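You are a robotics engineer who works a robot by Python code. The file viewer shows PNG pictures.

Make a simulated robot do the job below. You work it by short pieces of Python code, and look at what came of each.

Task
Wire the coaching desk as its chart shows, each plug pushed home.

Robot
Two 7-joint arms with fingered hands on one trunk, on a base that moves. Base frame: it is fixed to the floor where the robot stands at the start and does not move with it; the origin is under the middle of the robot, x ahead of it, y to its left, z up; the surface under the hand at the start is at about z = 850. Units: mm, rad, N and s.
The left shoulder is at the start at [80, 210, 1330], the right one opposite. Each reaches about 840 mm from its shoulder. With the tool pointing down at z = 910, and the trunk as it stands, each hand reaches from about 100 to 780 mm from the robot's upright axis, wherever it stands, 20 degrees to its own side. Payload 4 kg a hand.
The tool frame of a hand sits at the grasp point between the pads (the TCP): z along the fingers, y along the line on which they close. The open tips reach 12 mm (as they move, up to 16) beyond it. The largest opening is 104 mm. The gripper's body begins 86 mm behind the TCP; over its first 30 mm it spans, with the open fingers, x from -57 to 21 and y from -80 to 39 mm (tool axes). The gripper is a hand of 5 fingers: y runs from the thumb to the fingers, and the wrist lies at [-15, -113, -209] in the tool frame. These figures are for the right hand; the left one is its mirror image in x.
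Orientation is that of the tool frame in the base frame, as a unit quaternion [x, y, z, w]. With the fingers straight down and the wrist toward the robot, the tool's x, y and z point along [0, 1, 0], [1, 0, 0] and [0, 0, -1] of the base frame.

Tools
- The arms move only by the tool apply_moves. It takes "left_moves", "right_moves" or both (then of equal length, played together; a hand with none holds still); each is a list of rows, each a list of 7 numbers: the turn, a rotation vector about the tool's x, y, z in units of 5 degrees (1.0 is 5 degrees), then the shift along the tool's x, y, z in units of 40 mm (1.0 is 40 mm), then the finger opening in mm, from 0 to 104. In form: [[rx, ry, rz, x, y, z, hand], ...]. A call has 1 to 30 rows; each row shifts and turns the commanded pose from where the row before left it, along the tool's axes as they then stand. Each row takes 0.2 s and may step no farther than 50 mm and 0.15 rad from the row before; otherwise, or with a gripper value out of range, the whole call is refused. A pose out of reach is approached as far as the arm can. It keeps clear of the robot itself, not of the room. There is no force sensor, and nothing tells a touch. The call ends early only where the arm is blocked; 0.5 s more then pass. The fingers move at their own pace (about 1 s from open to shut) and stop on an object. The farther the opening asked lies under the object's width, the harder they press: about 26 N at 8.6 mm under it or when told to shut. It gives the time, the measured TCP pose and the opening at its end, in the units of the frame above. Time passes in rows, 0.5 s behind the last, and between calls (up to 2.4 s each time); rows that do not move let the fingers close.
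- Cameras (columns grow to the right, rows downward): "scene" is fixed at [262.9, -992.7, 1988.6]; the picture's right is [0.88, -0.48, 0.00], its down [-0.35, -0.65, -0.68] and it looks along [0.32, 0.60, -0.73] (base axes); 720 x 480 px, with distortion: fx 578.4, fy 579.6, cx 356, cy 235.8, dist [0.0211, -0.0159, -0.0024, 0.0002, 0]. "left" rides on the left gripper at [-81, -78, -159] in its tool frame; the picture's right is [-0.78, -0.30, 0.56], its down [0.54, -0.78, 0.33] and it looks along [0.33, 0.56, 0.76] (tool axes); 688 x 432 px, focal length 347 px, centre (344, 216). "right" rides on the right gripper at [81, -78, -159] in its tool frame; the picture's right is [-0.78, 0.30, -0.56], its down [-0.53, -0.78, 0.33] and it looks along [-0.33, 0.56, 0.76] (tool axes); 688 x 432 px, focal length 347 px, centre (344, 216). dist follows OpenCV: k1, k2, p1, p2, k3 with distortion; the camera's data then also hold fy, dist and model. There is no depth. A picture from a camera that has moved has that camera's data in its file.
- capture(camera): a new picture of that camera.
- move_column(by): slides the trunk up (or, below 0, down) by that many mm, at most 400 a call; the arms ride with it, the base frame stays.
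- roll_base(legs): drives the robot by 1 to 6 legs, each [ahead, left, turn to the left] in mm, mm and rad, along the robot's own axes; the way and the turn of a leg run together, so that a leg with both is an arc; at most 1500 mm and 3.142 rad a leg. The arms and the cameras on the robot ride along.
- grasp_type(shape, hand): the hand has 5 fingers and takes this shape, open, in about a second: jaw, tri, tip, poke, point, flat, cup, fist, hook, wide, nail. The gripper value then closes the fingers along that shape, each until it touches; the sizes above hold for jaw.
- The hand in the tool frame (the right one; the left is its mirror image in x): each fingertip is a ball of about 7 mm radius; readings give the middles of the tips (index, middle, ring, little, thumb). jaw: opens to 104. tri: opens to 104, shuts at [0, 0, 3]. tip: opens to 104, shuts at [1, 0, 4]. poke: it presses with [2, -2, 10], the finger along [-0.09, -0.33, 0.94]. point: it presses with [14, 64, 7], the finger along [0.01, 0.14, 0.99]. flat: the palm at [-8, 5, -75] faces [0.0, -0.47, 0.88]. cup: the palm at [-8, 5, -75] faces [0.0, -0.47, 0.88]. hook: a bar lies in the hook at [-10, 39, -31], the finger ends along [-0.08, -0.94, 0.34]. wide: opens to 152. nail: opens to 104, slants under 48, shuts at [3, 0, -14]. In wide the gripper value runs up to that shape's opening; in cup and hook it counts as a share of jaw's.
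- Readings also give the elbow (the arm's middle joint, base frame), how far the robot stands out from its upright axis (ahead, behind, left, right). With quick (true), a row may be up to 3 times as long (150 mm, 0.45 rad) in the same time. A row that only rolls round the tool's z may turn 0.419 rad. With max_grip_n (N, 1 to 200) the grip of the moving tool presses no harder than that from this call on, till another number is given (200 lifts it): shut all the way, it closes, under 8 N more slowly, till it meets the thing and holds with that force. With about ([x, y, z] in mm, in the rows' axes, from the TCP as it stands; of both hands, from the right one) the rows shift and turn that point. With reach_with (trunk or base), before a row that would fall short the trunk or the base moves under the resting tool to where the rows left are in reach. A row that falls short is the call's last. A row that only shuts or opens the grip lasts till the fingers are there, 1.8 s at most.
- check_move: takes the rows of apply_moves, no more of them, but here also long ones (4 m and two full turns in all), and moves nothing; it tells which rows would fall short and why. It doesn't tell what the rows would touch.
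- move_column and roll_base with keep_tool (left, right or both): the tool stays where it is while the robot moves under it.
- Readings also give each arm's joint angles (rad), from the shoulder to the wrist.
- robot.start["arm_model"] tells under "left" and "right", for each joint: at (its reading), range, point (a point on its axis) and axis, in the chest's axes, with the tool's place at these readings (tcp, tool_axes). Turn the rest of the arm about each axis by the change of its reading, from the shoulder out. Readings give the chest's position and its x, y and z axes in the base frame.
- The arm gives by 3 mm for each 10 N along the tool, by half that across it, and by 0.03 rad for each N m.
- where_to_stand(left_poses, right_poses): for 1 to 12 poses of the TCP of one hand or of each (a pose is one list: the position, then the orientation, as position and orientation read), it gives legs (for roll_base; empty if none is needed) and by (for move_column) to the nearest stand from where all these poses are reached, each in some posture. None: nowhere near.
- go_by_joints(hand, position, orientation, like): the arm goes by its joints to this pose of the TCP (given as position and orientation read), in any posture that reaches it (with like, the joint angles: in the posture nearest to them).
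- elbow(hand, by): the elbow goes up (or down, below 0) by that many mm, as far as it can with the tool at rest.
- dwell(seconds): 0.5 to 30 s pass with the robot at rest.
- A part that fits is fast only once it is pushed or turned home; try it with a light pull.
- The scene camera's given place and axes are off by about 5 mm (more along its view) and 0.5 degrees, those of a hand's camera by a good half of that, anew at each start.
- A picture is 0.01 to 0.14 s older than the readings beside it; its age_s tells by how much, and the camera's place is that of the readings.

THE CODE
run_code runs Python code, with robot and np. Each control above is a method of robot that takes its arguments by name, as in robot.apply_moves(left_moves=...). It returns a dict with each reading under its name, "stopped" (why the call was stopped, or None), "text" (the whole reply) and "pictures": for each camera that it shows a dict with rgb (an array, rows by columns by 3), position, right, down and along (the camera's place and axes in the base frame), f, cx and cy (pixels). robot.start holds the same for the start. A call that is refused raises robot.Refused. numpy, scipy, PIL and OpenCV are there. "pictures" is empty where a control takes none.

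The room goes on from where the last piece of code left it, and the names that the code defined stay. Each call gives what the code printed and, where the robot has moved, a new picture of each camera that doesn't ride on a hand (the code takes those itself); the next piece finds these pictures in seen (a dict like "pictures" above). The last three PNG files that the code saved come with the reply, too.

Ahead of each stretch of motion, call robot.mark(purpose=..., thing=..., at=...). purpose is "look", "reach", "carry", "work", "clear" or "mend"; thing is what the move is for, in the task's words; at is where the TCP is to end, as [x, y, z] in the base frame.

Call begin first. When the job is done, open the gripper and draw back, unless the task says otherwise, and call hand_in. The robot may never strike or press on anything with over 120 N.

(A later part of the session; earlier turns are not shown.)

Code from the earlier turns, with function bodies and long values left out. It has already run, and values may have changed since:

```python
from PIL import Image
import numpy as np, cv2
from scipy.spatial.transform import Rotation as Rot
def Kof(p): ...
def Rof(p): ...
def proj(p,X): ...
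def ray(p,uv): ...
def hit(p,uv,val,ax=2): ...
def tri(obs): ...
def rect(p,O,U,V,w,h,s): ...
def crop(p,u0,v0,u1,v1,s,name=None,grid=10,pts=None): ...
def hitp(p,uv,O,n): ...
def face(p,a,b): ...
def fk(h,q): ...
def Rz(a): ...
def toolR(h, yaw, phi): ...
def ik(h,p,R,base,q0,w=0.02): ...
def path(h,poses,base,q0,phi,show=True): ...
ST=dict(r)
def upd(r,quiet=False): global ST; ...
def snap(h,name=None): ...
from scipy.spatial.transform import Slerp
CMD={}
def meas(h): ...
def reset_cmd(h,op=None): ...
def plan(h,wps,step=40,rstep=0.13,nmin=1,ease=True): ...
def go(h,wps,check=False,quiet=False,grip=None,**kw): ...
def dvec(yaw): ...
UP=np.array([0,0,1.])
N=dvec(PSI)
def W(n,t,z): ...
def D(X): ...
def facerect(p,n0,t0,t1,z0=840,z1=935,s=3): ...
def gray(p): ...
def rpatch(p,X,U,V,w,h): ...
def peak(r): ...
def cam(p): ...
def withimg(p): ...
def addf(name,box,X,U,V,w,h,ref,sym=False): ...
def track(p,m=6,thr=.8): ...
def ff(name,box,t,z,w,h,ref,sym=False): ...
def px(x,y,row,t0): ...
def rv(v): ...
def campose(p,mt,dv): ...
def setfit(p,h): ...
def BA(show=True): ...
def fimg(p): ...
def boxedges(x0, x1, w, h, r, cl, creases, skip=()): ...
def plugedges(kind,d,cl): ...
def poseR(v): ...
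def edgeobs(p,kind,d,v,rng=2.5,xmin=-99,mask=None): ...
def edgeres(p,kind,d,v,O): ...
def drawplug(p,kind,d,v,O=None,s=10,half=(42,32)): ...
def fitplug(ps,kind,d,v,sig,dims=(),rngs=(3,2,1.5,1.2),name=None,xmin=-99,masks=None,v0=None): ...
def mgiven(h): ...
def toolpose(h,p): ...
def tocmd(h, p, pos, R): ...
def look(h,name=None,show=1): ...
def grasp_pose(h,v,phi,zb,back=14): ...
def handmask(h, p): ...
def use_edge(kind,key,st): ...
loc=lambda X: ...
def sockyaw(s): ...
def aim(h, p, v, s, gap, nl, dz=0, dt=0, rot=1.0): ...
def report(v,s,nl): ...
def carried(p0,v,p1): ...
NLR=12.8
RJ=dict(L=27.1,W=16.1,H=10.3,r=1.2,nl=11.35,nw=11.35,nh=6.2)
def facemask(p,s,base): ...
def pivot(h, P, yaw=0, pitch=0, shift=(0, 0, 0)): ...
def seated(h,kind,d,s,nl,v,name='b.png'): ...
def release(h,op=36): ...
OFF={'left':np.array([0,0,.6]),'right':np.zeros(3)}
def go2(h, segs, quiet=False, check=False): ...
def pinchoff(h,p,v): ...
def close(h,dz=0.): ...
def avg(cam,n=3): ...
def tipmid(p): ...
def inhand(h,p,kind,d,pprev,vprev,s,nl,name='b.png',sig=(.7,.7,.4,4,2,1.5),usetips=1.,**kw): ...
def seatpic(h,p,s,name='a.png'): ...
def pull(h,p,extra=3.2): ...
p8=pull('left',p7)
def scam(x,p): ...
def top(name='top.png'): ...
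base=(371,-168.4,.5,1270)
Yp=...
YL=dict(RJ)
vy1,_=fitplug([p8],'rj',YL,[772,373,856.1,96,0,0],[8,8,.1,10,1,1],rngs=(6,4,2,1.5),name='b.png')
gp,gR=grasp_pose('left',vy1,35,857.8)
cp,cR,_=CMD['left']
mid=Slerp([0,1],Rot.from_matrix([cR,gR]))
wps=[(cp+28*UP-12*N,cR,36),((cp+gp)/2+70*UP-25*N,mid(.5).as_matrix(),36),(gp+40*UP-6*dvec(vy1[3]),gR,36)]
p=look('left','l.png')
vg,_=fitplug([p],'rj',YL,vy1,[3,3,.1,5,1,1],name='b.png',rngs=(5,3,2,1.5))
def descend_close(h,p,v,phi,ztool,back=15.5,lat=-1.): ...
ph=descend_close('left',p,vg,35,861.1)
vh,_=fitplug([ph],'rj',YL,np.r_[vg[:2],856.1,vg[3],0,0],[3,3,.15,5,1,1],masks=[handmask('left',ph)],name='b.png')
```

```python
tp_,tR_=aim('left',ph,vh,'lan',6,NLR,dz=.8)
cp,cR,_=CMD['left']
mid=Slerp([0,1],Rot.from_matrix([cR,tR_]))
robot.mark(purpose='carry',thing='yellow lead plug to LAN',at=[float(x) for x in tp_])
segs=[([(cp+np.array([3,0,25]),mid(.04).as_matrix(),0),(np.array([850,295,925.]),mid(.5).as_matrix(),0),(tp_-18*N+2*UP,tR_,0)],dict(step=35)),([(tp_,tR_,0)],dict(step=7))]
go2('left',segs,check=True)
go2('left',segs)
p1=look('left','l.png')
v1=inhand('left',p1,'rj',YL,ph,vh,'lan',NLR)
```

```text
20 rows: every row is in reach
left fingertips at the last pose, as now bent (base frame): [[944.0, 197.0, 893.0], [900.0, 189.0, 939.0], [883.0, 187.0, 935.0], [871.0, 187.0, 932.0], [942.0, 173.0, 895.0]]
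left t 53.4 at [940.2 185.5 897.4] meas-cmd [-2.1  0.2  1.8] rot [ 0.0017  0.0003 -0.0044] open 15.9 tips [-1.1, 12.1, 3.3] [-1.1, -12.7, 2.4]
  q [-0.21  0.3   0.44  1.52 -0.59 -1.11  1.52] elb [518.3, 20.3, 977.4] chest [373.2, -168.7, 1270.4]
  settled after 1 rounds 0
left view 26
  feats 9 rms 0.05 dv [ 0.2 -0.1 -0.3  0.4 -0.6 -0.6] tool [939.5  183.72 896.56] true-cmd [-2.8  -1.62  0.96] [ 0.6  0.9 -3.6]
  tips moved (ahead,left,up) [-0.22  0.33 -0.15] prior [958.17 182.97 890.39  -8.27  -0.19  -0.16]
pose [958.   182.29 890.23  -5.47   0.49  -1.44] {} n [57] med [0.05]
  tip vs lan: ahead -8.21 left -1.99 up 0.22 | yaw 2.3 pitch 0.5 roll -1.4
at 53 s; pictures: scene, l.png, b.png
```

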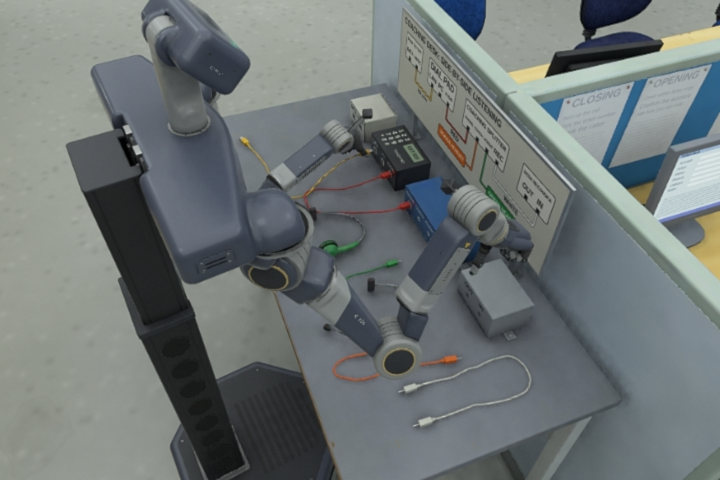

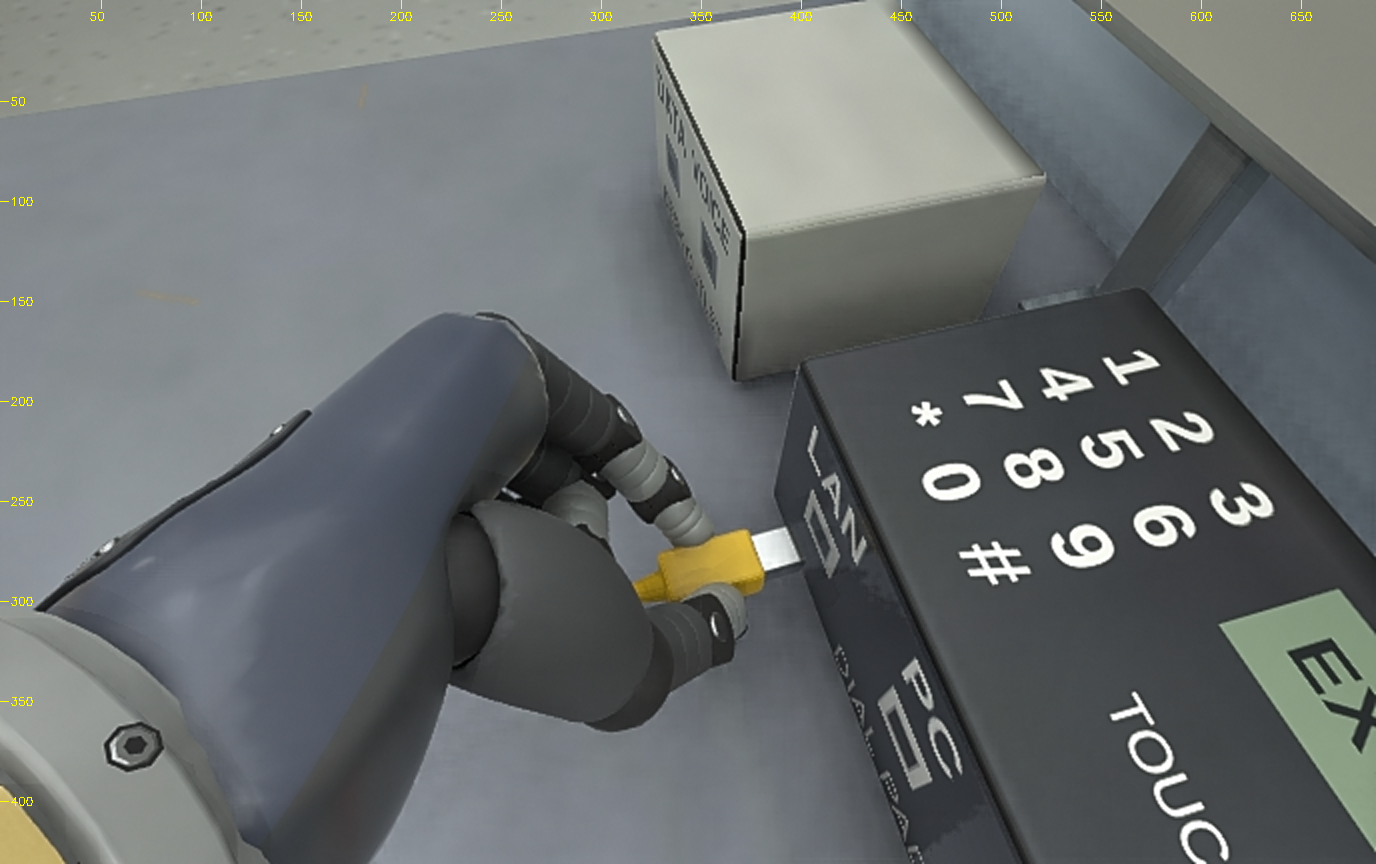

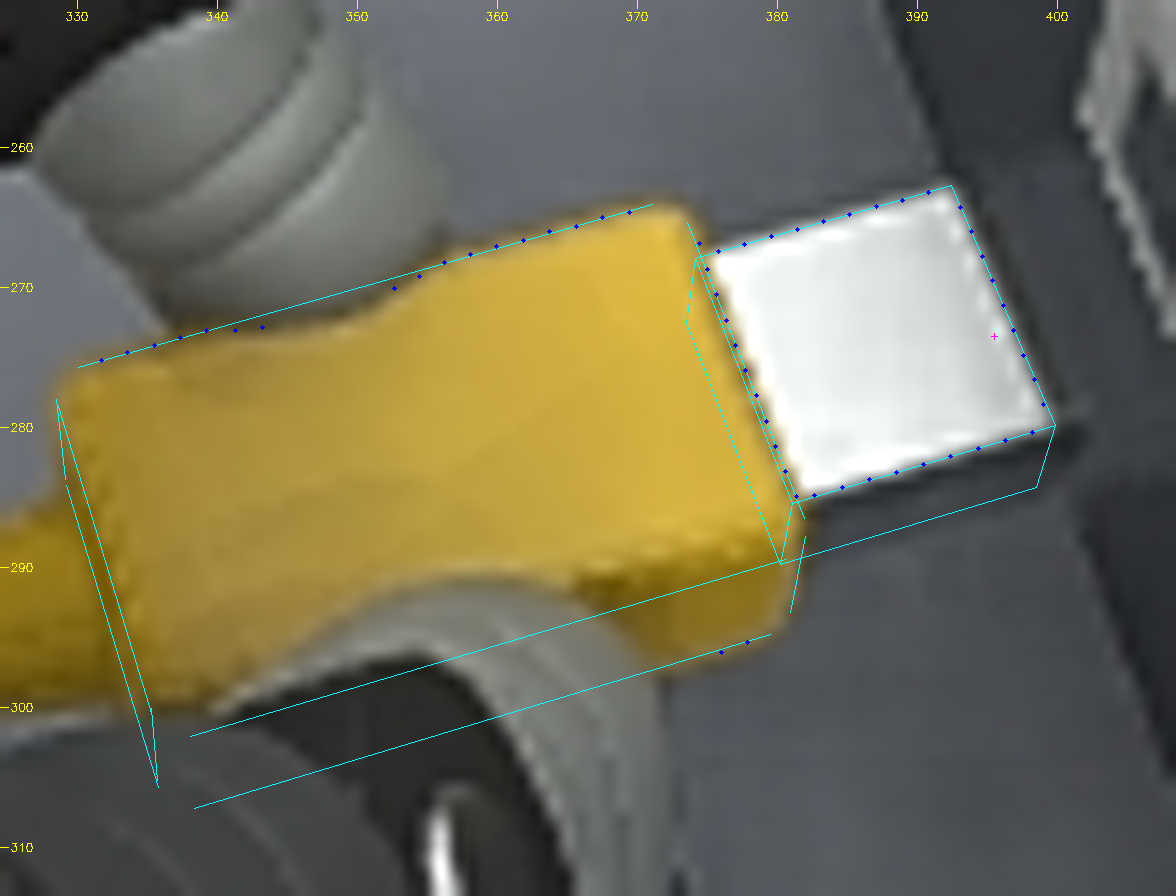

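```python
KEEP=[1.]
def tocmd(h,p,pos,R):
    tp,tR=toolpose(h,p);cp,cR=p['cmd'][:2]
    return pos+KEEP[0]*(cp-tp),R@tR.T@cR
KEEP[0]=.15;a=aim('left',p1,v1,'lan',1.5,NLR,dz=0.1,rot=.7);KEEP[0]=1.
robot.mark(purpose='work',thing='yellow lead plug into LAN',at=[float(x) for x in a[0]+14*N])
go('left',[(*a,0)],nmin=3)
p2=look('left')
v2=inhand('left',p2,'rj',YL,p1,v1,'lan',NLR,usetips=0)
```

```text
left t 54.5 at [945.4 184.6 895.5] meas-cmd [-1.5 -1.2 -0.6] rot [0.0001 0.0046 0.0018] open 16.2 tips [-1.1, 12.1, 3.3] [-1.3, -13.9, 2.4]
  q [-0.21  0.31  0.43  1.51 -0.59 -1.08  1.5 ] elb [518.7, 18.9, 979.3] chest [373.2, -168.7, 1270.4]
  settled after 1 rounds 0
left view 27
  feats 9 rms 0.03 dv [-0.5  0.   0.6  1.  -0.4 -0.8] tool [944.61 184.31 895.84] true-cmd [-2.26 -1.5  -0.26] [0.9 4.3 1.8]
  tips moved (ahead,left,up) [ 0.1  -0.6   0.07] prior [963.02 182.52 889.64  -6.79   0.33  -0.44]
pose [962.96 182.42 889.65  -6.92   0.38  -0.46] {} n [56] med [0.06]
  tip vs lan: ahead -3.33 left -1.56 up -0.24 | yaw 0.9 pitch 0.4 roll -0.5
at 54 s; pictures: scene, b.png
```

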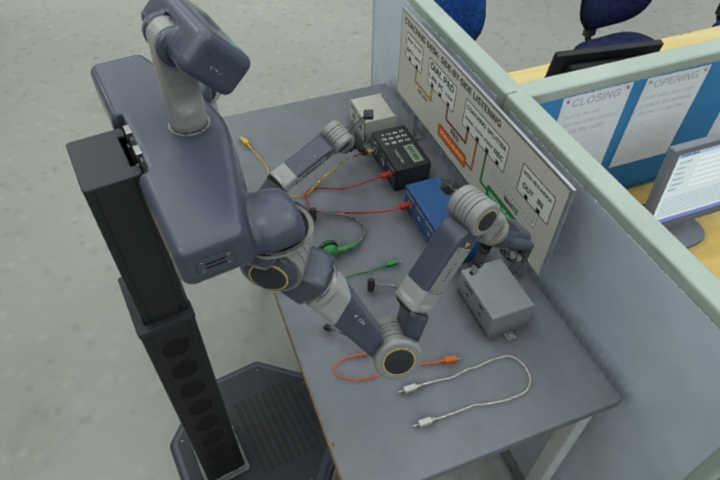

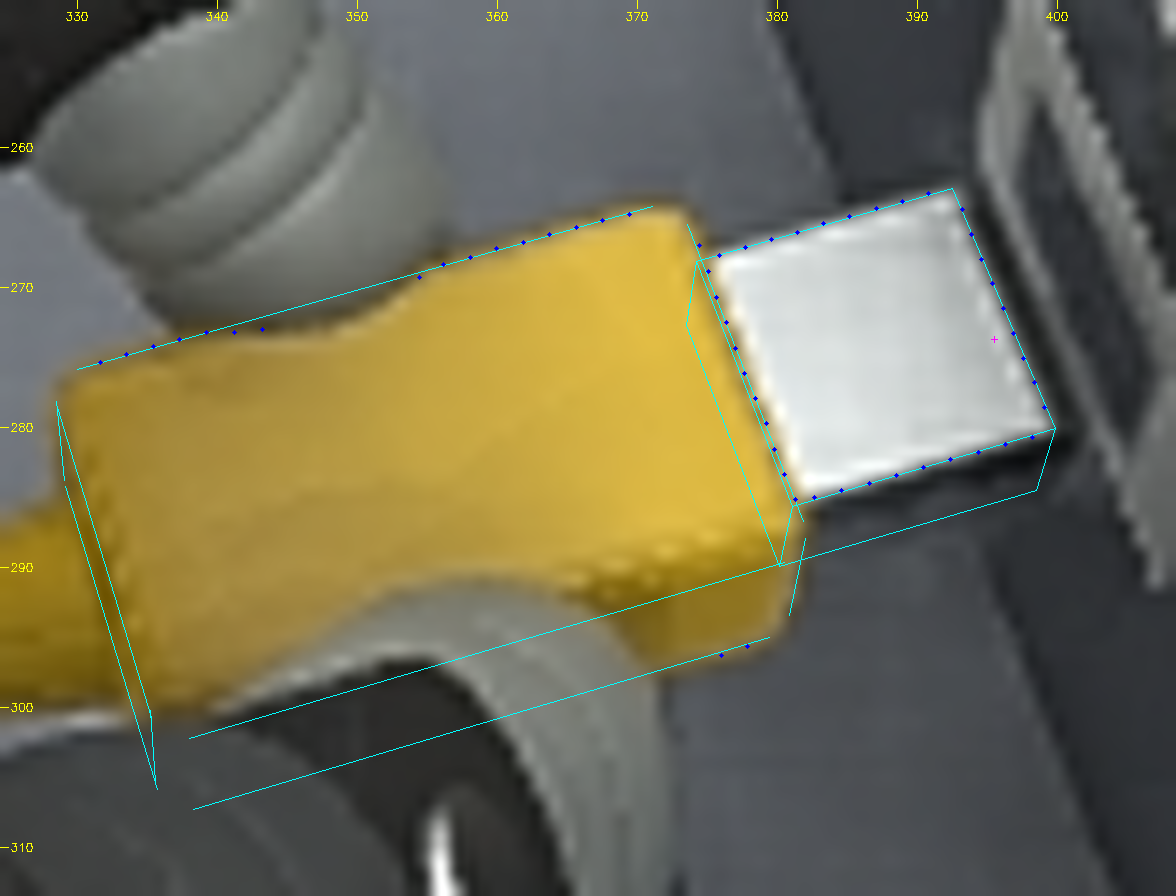

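```python
a=aim('left',p2,v2,'lan',1,NLR,dz=.1,rot=0,dt=.2)
b=aim('left',p2,v2,'lan',-3.5,NLR,dz=.1,rot=0,dt=.2)
go2('left',[([(*a,0)],dict(nmin=2)),([(*b,0)],dict(step=2.3))])
p3=look('left')
vp=carried(p2,v2,p3)
v3,_=fitplug([p3],'rj',YL,vp,[1.5,1,.4,4,2,1.5],masks=[facemask(p3,'lan',handmask('left',p3))],name='b.png');report(v3,'lan',NLR)
```

```text
left t 55.8 at [950.8 186.5 896. ] meas-cmd [-3.   0.3 -0.4] rot [-0.0005  0.0047  0.0037] open 16.4 tips [-1.1, 12.1, 3.3] [0.6, -12.8, 2.0]
  q [-0.2   0.33  0.43  1.48 -0.6  -1.08  1.49] elb [526.8, 16.4, 981.7] chest [373.3, -168.0, 1270.7]
left view 28
  feats 6 rms 0.06 dv [ 0.8 -0.7  0.6  0.9 -0.2 -1.1] tool [950.97 185.66 895.62] true-cmd [-2.86 -0.57 -0.81] [1.  4.2 3.1]
pose [968.86 183.74 889.61  -7.54  -0.12  -0.82] {} n [44] med [0.06]
  tip vs lan: ahead 2.41 left 0.42 up -0.19 | yaw 0.2 pitch -0.1 roll -0.8
at 56 s; pictures: scene, b.png
```

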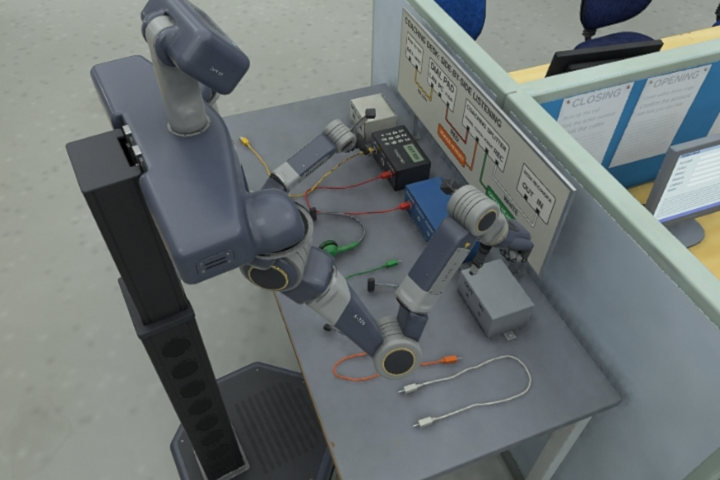

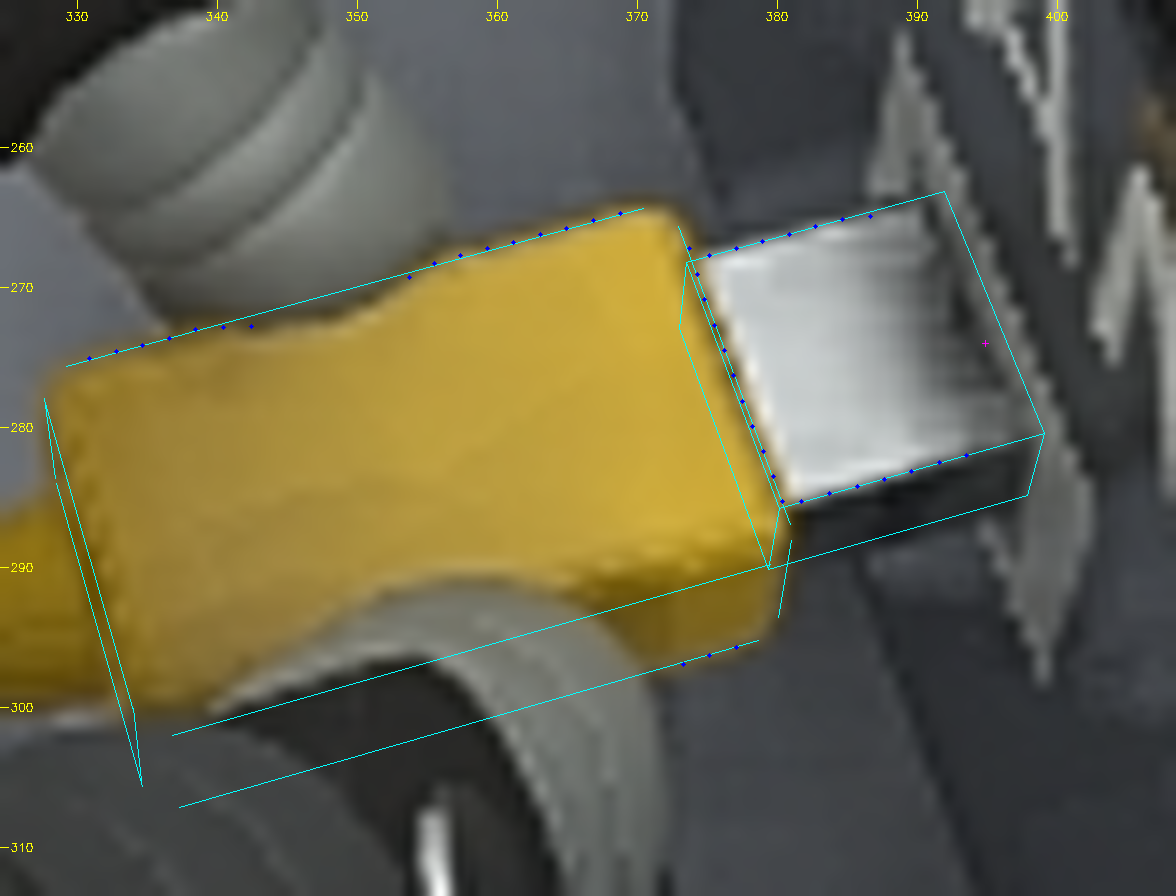

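```python
def push(h,prof,step=3):
    P_=CMD[h][0];sg=1 if h=='left' else -1
    wps=[(*pivot(h,P_,yaw=sg*y,shift=(a,sg*l,z)),0) for a,l,z,y in prof]
    go2(h,[(wps,dict(step=step,ease=False))],quiet=True)
    return look(h)
p4=push('left',[(6,-1.4,-.8,1.5),(13,-3.3,-1.9,3.5),(17,-3.6,-2.2,4)]);_=seatpic('left',p4,'lan')
```

```text
left t 57.5 at [963.3 182.3 896.1] meas-cmd [-6.9  1.9  1.9] rot [0.0008 0.0059 0.0034] open 13.7 tips [-0.8, 13.8, 2.8] [0.6, -11.2, 2.1]
left view 29
  feats 4 rms 0.11 dv [-1.4  0.1 -0.3  0.2 -0.3 -0.3] tool [962.91 182.35 895.55] true-cmd [-7.28  1.99  1.31] [0.9 6.9 1.9]
at 57 s; pictures: scene, a.png
```

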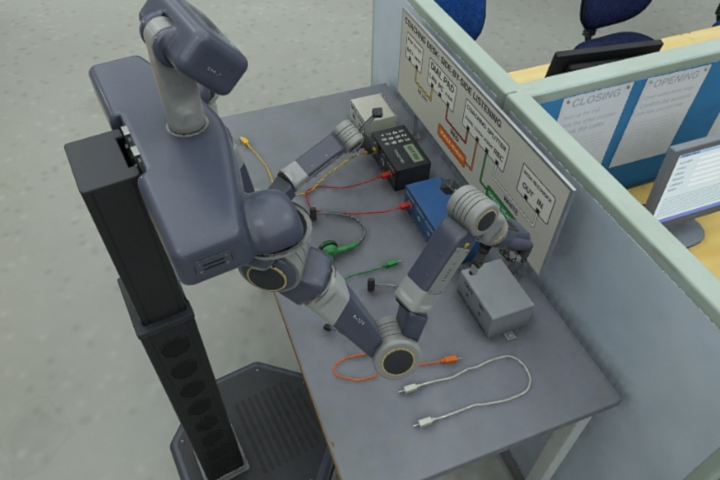

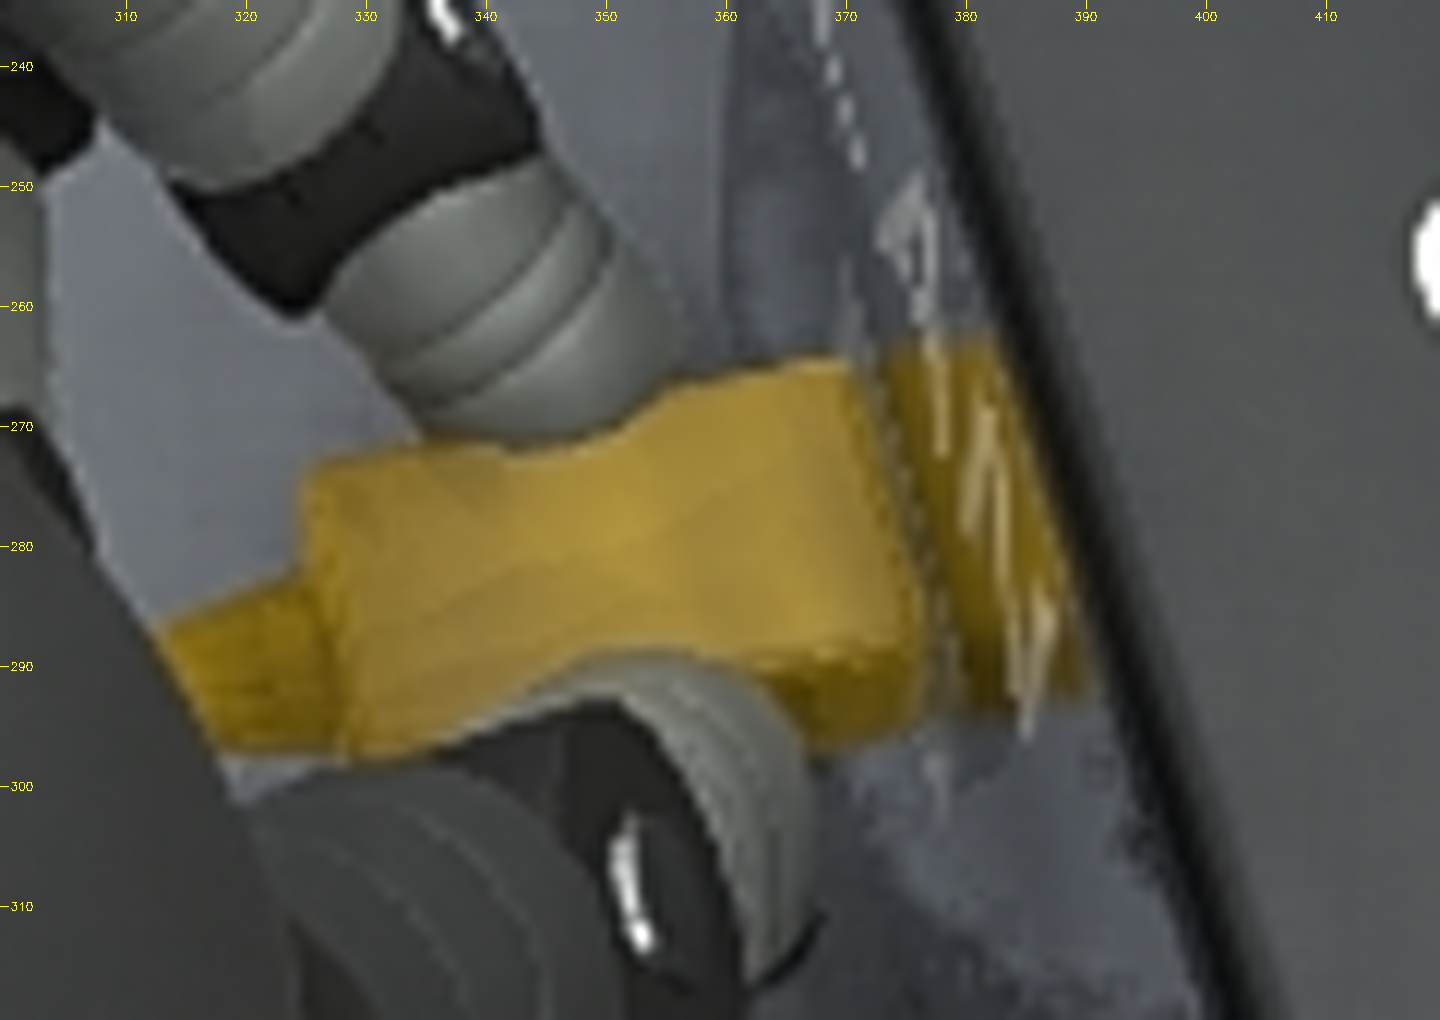

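```python
p5=pull('left',p4)
Image.fromarray(np.hstack([crop(q,335,245,395,310,12) for q in (p4,p5)])).save('a.png')
Sc=top()
crop(Sc,220,120,290,190,10,'b.png');
```

```text
left t 58.8 at [959.9 182.  895.2] meas-cmd [ 0.2 -0.7 -0.1] rot [ 0.0024 -0.0005 -0.0022] open 14.1 tips [-1.1, 12.9, 3.2] [-2.4, -12.5, 2.3]
left view 30
  feats 5 rms 0.04 dv [-0.6  1.  -0.4 -0.6  0.6 -0.2] tool [959.94 182.05 894.82] true-cmd [ 0.22 -0.64 -0.46] [ 2.4 -0.6 -4.1]
at 59 s; pictures: scene, a.png, top.png, b.png
```

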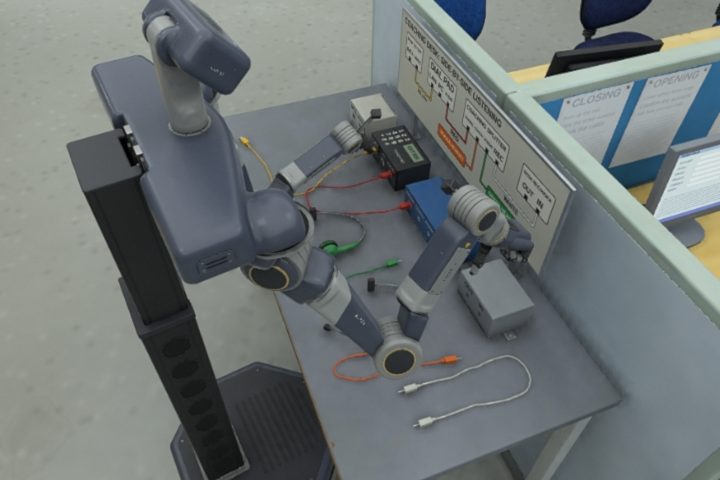

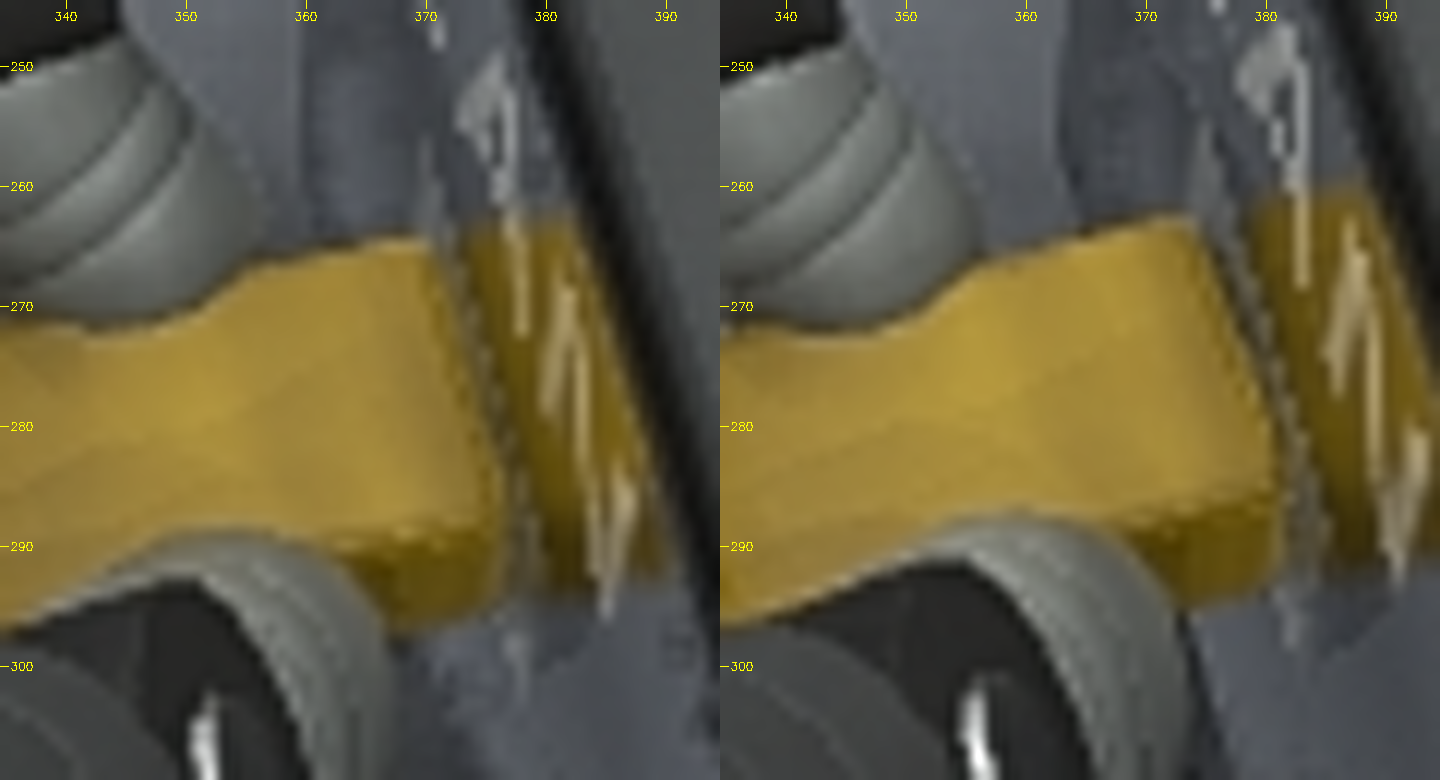

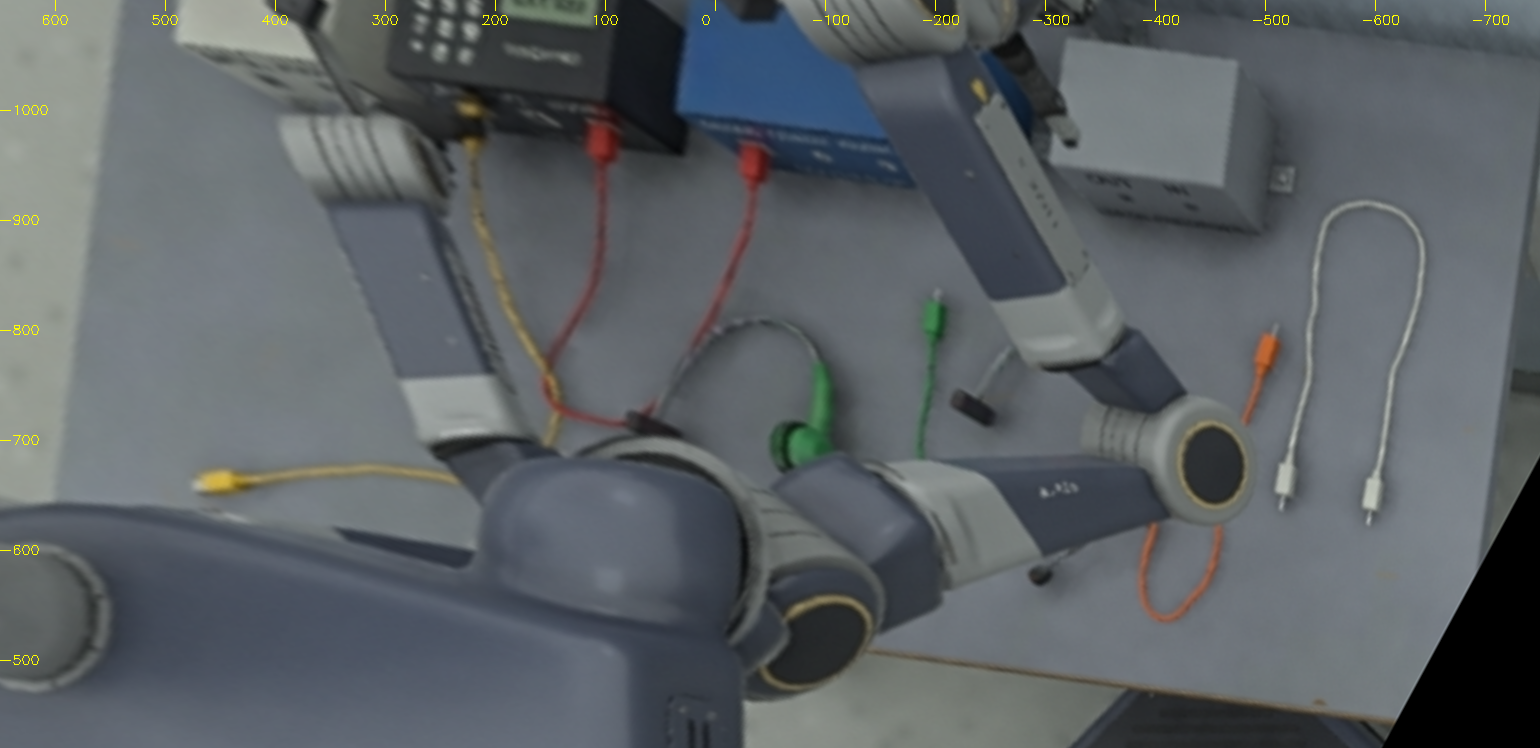

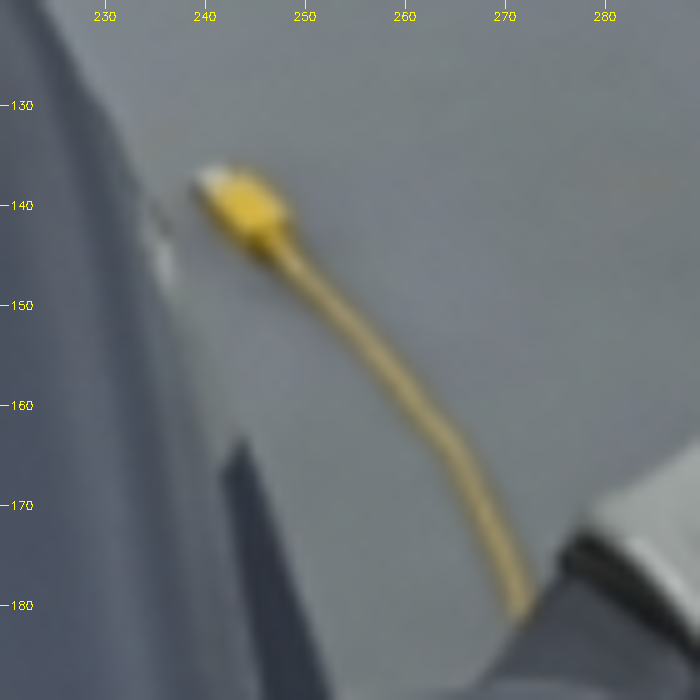

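```python
vy2=np.array([660,458,856.1,96,0,0.])
gp,gR=grasp_pose('left',vy2,35,857.8,15.5)
cp,cR,_=CMD['left'];mid=Slerp([0,1],Rot.from_matrix([cR,gR]))
wps=[(cp+28*UP-12*N,cR,36),((cp+gp)/2+60*UP,mid(.5).as_matrix(),36),(gp+42*UP-6*dvec(96),gR,36)]
segs=[(wps,dict(step=40)),([(gp+14*UP,gR,34)],dict(step=14))]
go2('left',segs,check=True)
release('left')
robot.mark(purpose='reach',thing='yellow lead, second plug',at=[float(x) for x in gp])
go2('left',segs)
p=look('left','l.png')
vg,_=fitplug([p],'rj',YL,vy2,[5,5,.1,8,1,1],name='b.png',rngs=(7,5,3,2,1.5));pinchoff('left',p,vg)
```

```text
20 rows: every row is in reach
left fingertips at the last pose, as now bent (base frame): [[648.0, 442.0, 872.0], [666.0, 400.0, 917.0], [670.0, 383.0, 913.0], [673.0, 371.0, 910.0], [672.0, 444.0, 873.0]]
released, opening 33.8
left t 64.7 at [660.  440.  873.4] meas-cmd [-1.4  0.3 -1.3] rot [-0.0069  0.0031 -0.0027] open 33.4 tips [-0.2, 24.5, 3.4] [0.3, -26.8, 3.5]
  q [ 0.27  0.64  0.77  1.08 -1.28 -1.64  2.49] elb [614.1, 73.6, 1020.7] chest [374.3, -168.5, 1269.3]
  settled after 2 rounds 0
left view 31
  feats 0 rms -1.00 dv [0. 0. 0. 0. 0. 0.] tool [660.34 438.85 872.05] true-cmd [-1.08 -0.83 -2.63] [-7.4  2.6 -1.7]
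pose [658.88 458.74 856.12  99.08  -0.04   0.44] {} n [78] med [0.07]
  pinch middle in plug frame [-18.    0.5  13.1]
at 65 s; pictures: scene, l.png, b.png
```

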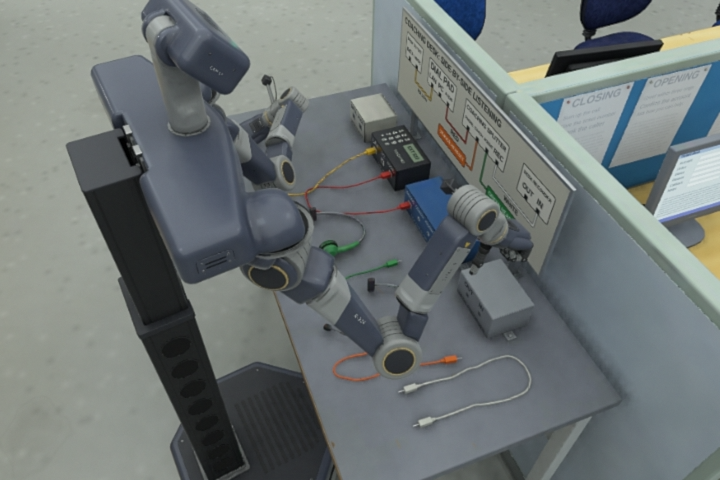

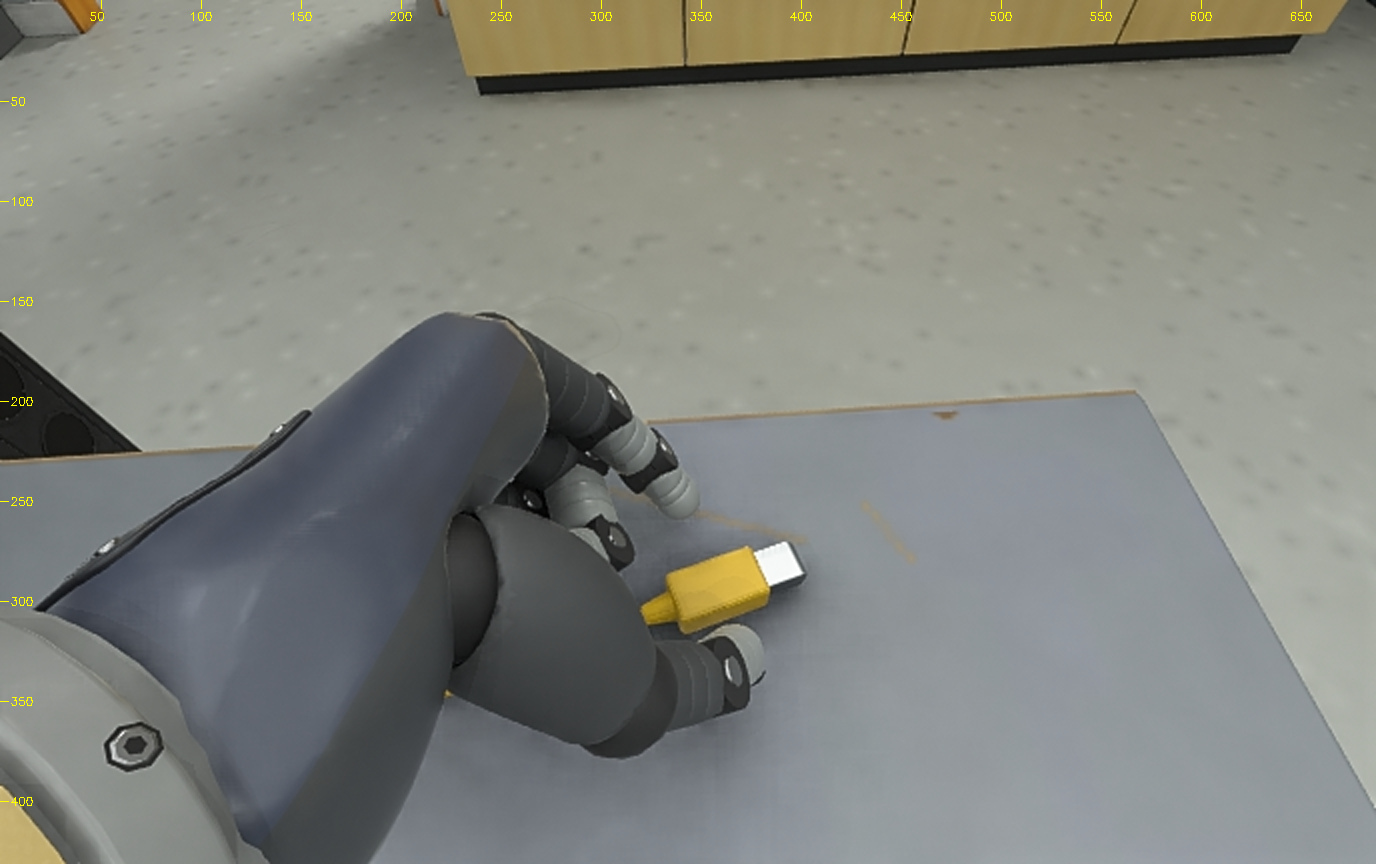

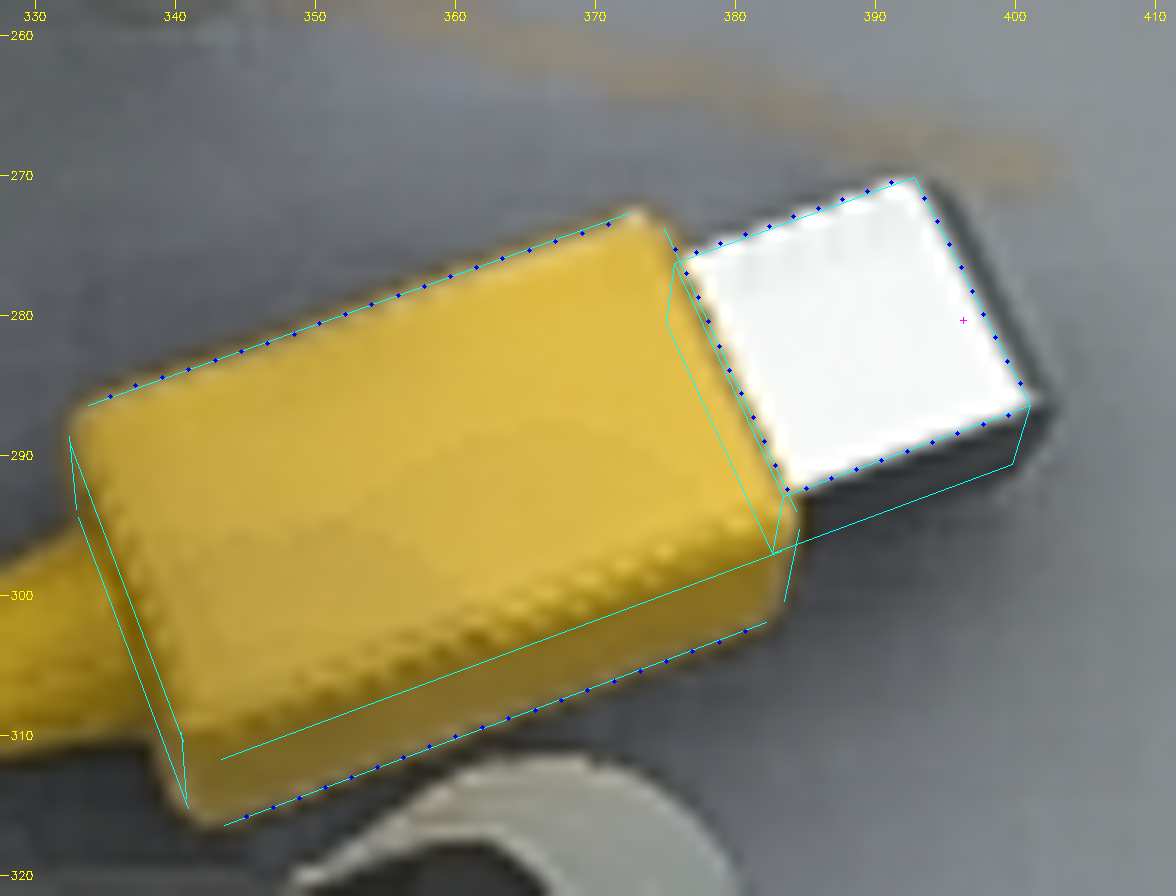

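```python
KEEP[0]=.6;OFF['left']=np.array([0,0,-.3])
ph=descend_close('left',p,vg,35,861.0);KEEP[0]=1.
vh,_=fitplug([ph],'rj',YL,np.r_[vg[:2],856.1,vg[3],0,0],[3,3,.15,5,1,1],masks=[handmask('left',ph)],name='b.png');pinchoff('left',ph,vh)
print(ST['left_fingertips'])
```

```text
left t 67.1 at [663.  440.3 859.9] meas-cmd [ 0.1 -0.9 -1.4] rot [-0.0013  0.0012 -0.0046] open 18.6 tips [-1.1, 12.1, 3.2] [-1.6, -13.3, 1.9]
left view 32
  feats 0 rms -1.00 dv [0. 0. 0. 0. 0. 0.] tool [662.79 440.44 859.66] true-cmd [-0.13 -0.75 -1.64] [-0.4 -0.1 -6.1]
pose [660.6  459.37 856.08  99.1    0.46   1.04] {} n [61] med [0.08]
  pinch middle in plug frame [-16.5   0.3   2.2]
[[-1.1, 12.1, 3.2], [7.6, -3.9, -55.5], [25.0, -5.8, -63.4], [35.2, -6.4, -67.6], [-1.6, -13.3, 1.9]]
at 67 s; pictures: scene, b.png
```

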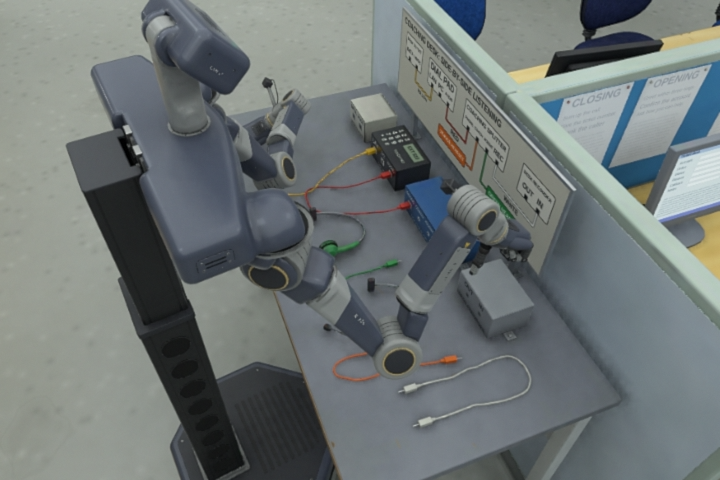

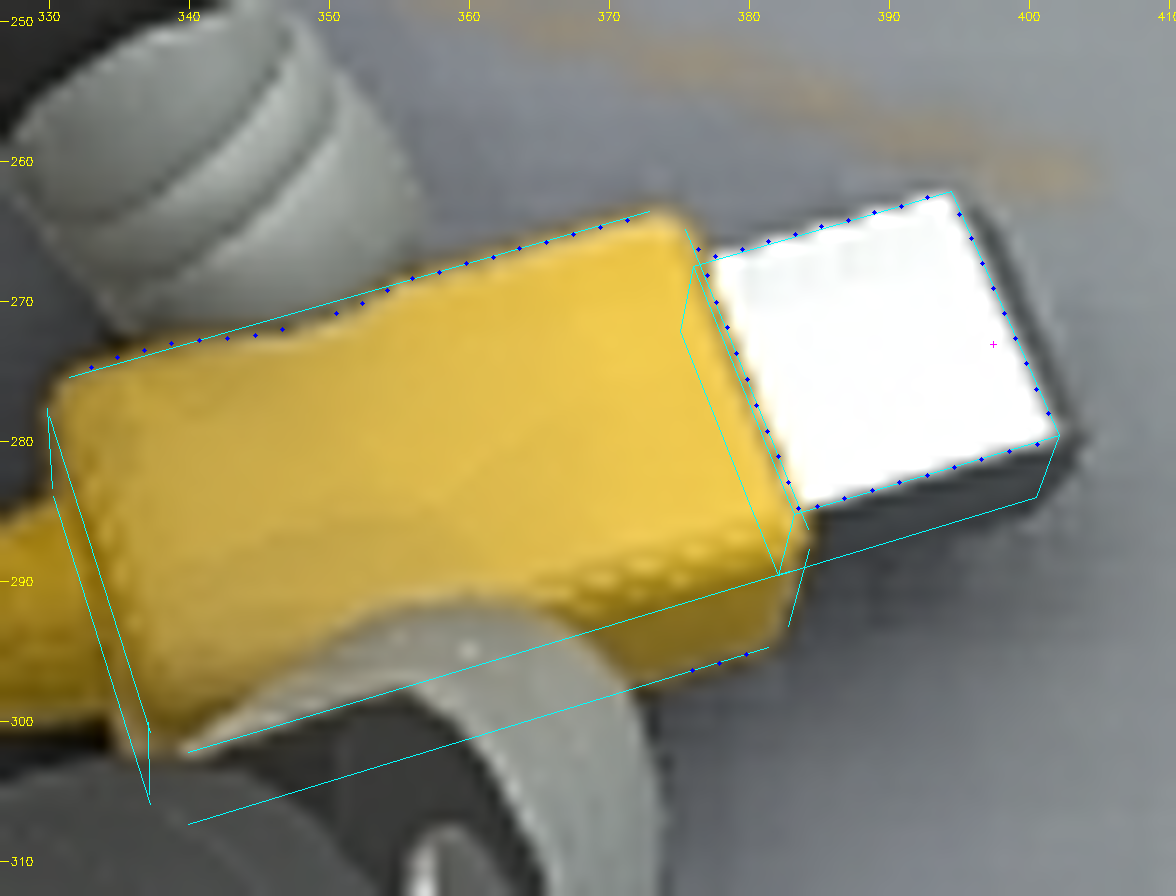

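```python
KEEP[0]=0;tp_,tR_=aim('left',ph,vh,'voice',5,NLR,dz=.5);KEEP[0]=1.
cp,cR,_=CMD['left']
mid=Slerp([0,1],Rot.from_matrix([cR,tR_]))
robot.mark(purpose='carry',thing='yellow lead plug to VOICE',at=[float(x) for x in tp_])
segs=[([(cp+np.array([6,0,25]),mid(.04).as_matrix(),0),(np.array([810,390,925.]),mid(.5).as_matrix(),0),(tp_-20*N+1*UP,tR_,0)],dict(step=35)),([(tp_,tR_,0)],dict(step=7))]
go2('left',segs,check=True)
go2('left',segs)
p1=look('left','l.png')
v1=inhand('left',p1,'rj',YL,ph,vh,'voice',NLR);print(p1['obs'].keys(),p1['sd'].round(2))
```

```text
20 rows: every row is in reach
left fingertips at the last pose, as now bent (base frame): [[962.0, 321.0, 890.0], [919.0, 312.0, 932.0], [901.0, 311.0, 929.0], [889.0, 313.0, 927.0], [958.0, 295.0, 892.0]]
left t 71.6 at [957.7 308.9 892.3] meas-cmd [-1.9 -0.6 -1.1] rot [-0.0023  0.0015  0.0016] open 15.8 tips [-1.1, 12.1, 3.2] [-1.6, -13.3, 1.9]
  q [ 0.1   0.47  0.52  1.31 -0.37 -0.88  1.09] elb [567.0, 45.6, 993.1] chest [374.2, -168.2, 1268.8]
left view 33
  feats 5 rms 0.02 dv [ 0.   0.3  0.  -0.1  0.2  0.4] tool [958.39 309.07 891.55] true-cmd [-1.22 -0.39 -1.87] [-0.5  0.3  2.7]
  tips moved (ahead,left,up) [0. 0. 0.] prior [977.22 305.75 888.12  -7.32  -0.01  -0.03]
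pose [977.51 305.94 887.64  -7.2    0.01  -1.93] {} n [58] med [0.06]
  tip vs voice: ahead -5.86 left 0.06 up -1.91 | yaw 0.6 pitch 0.0 roll -1.9
dict_keys(['data', 'voice', 'tDATA', 'tVOICE', 'tDESK']) [0.37 0.34 0.32 1.53 1.55 1.32]
at 72 s; pictures: scene, l.png, b.png
```

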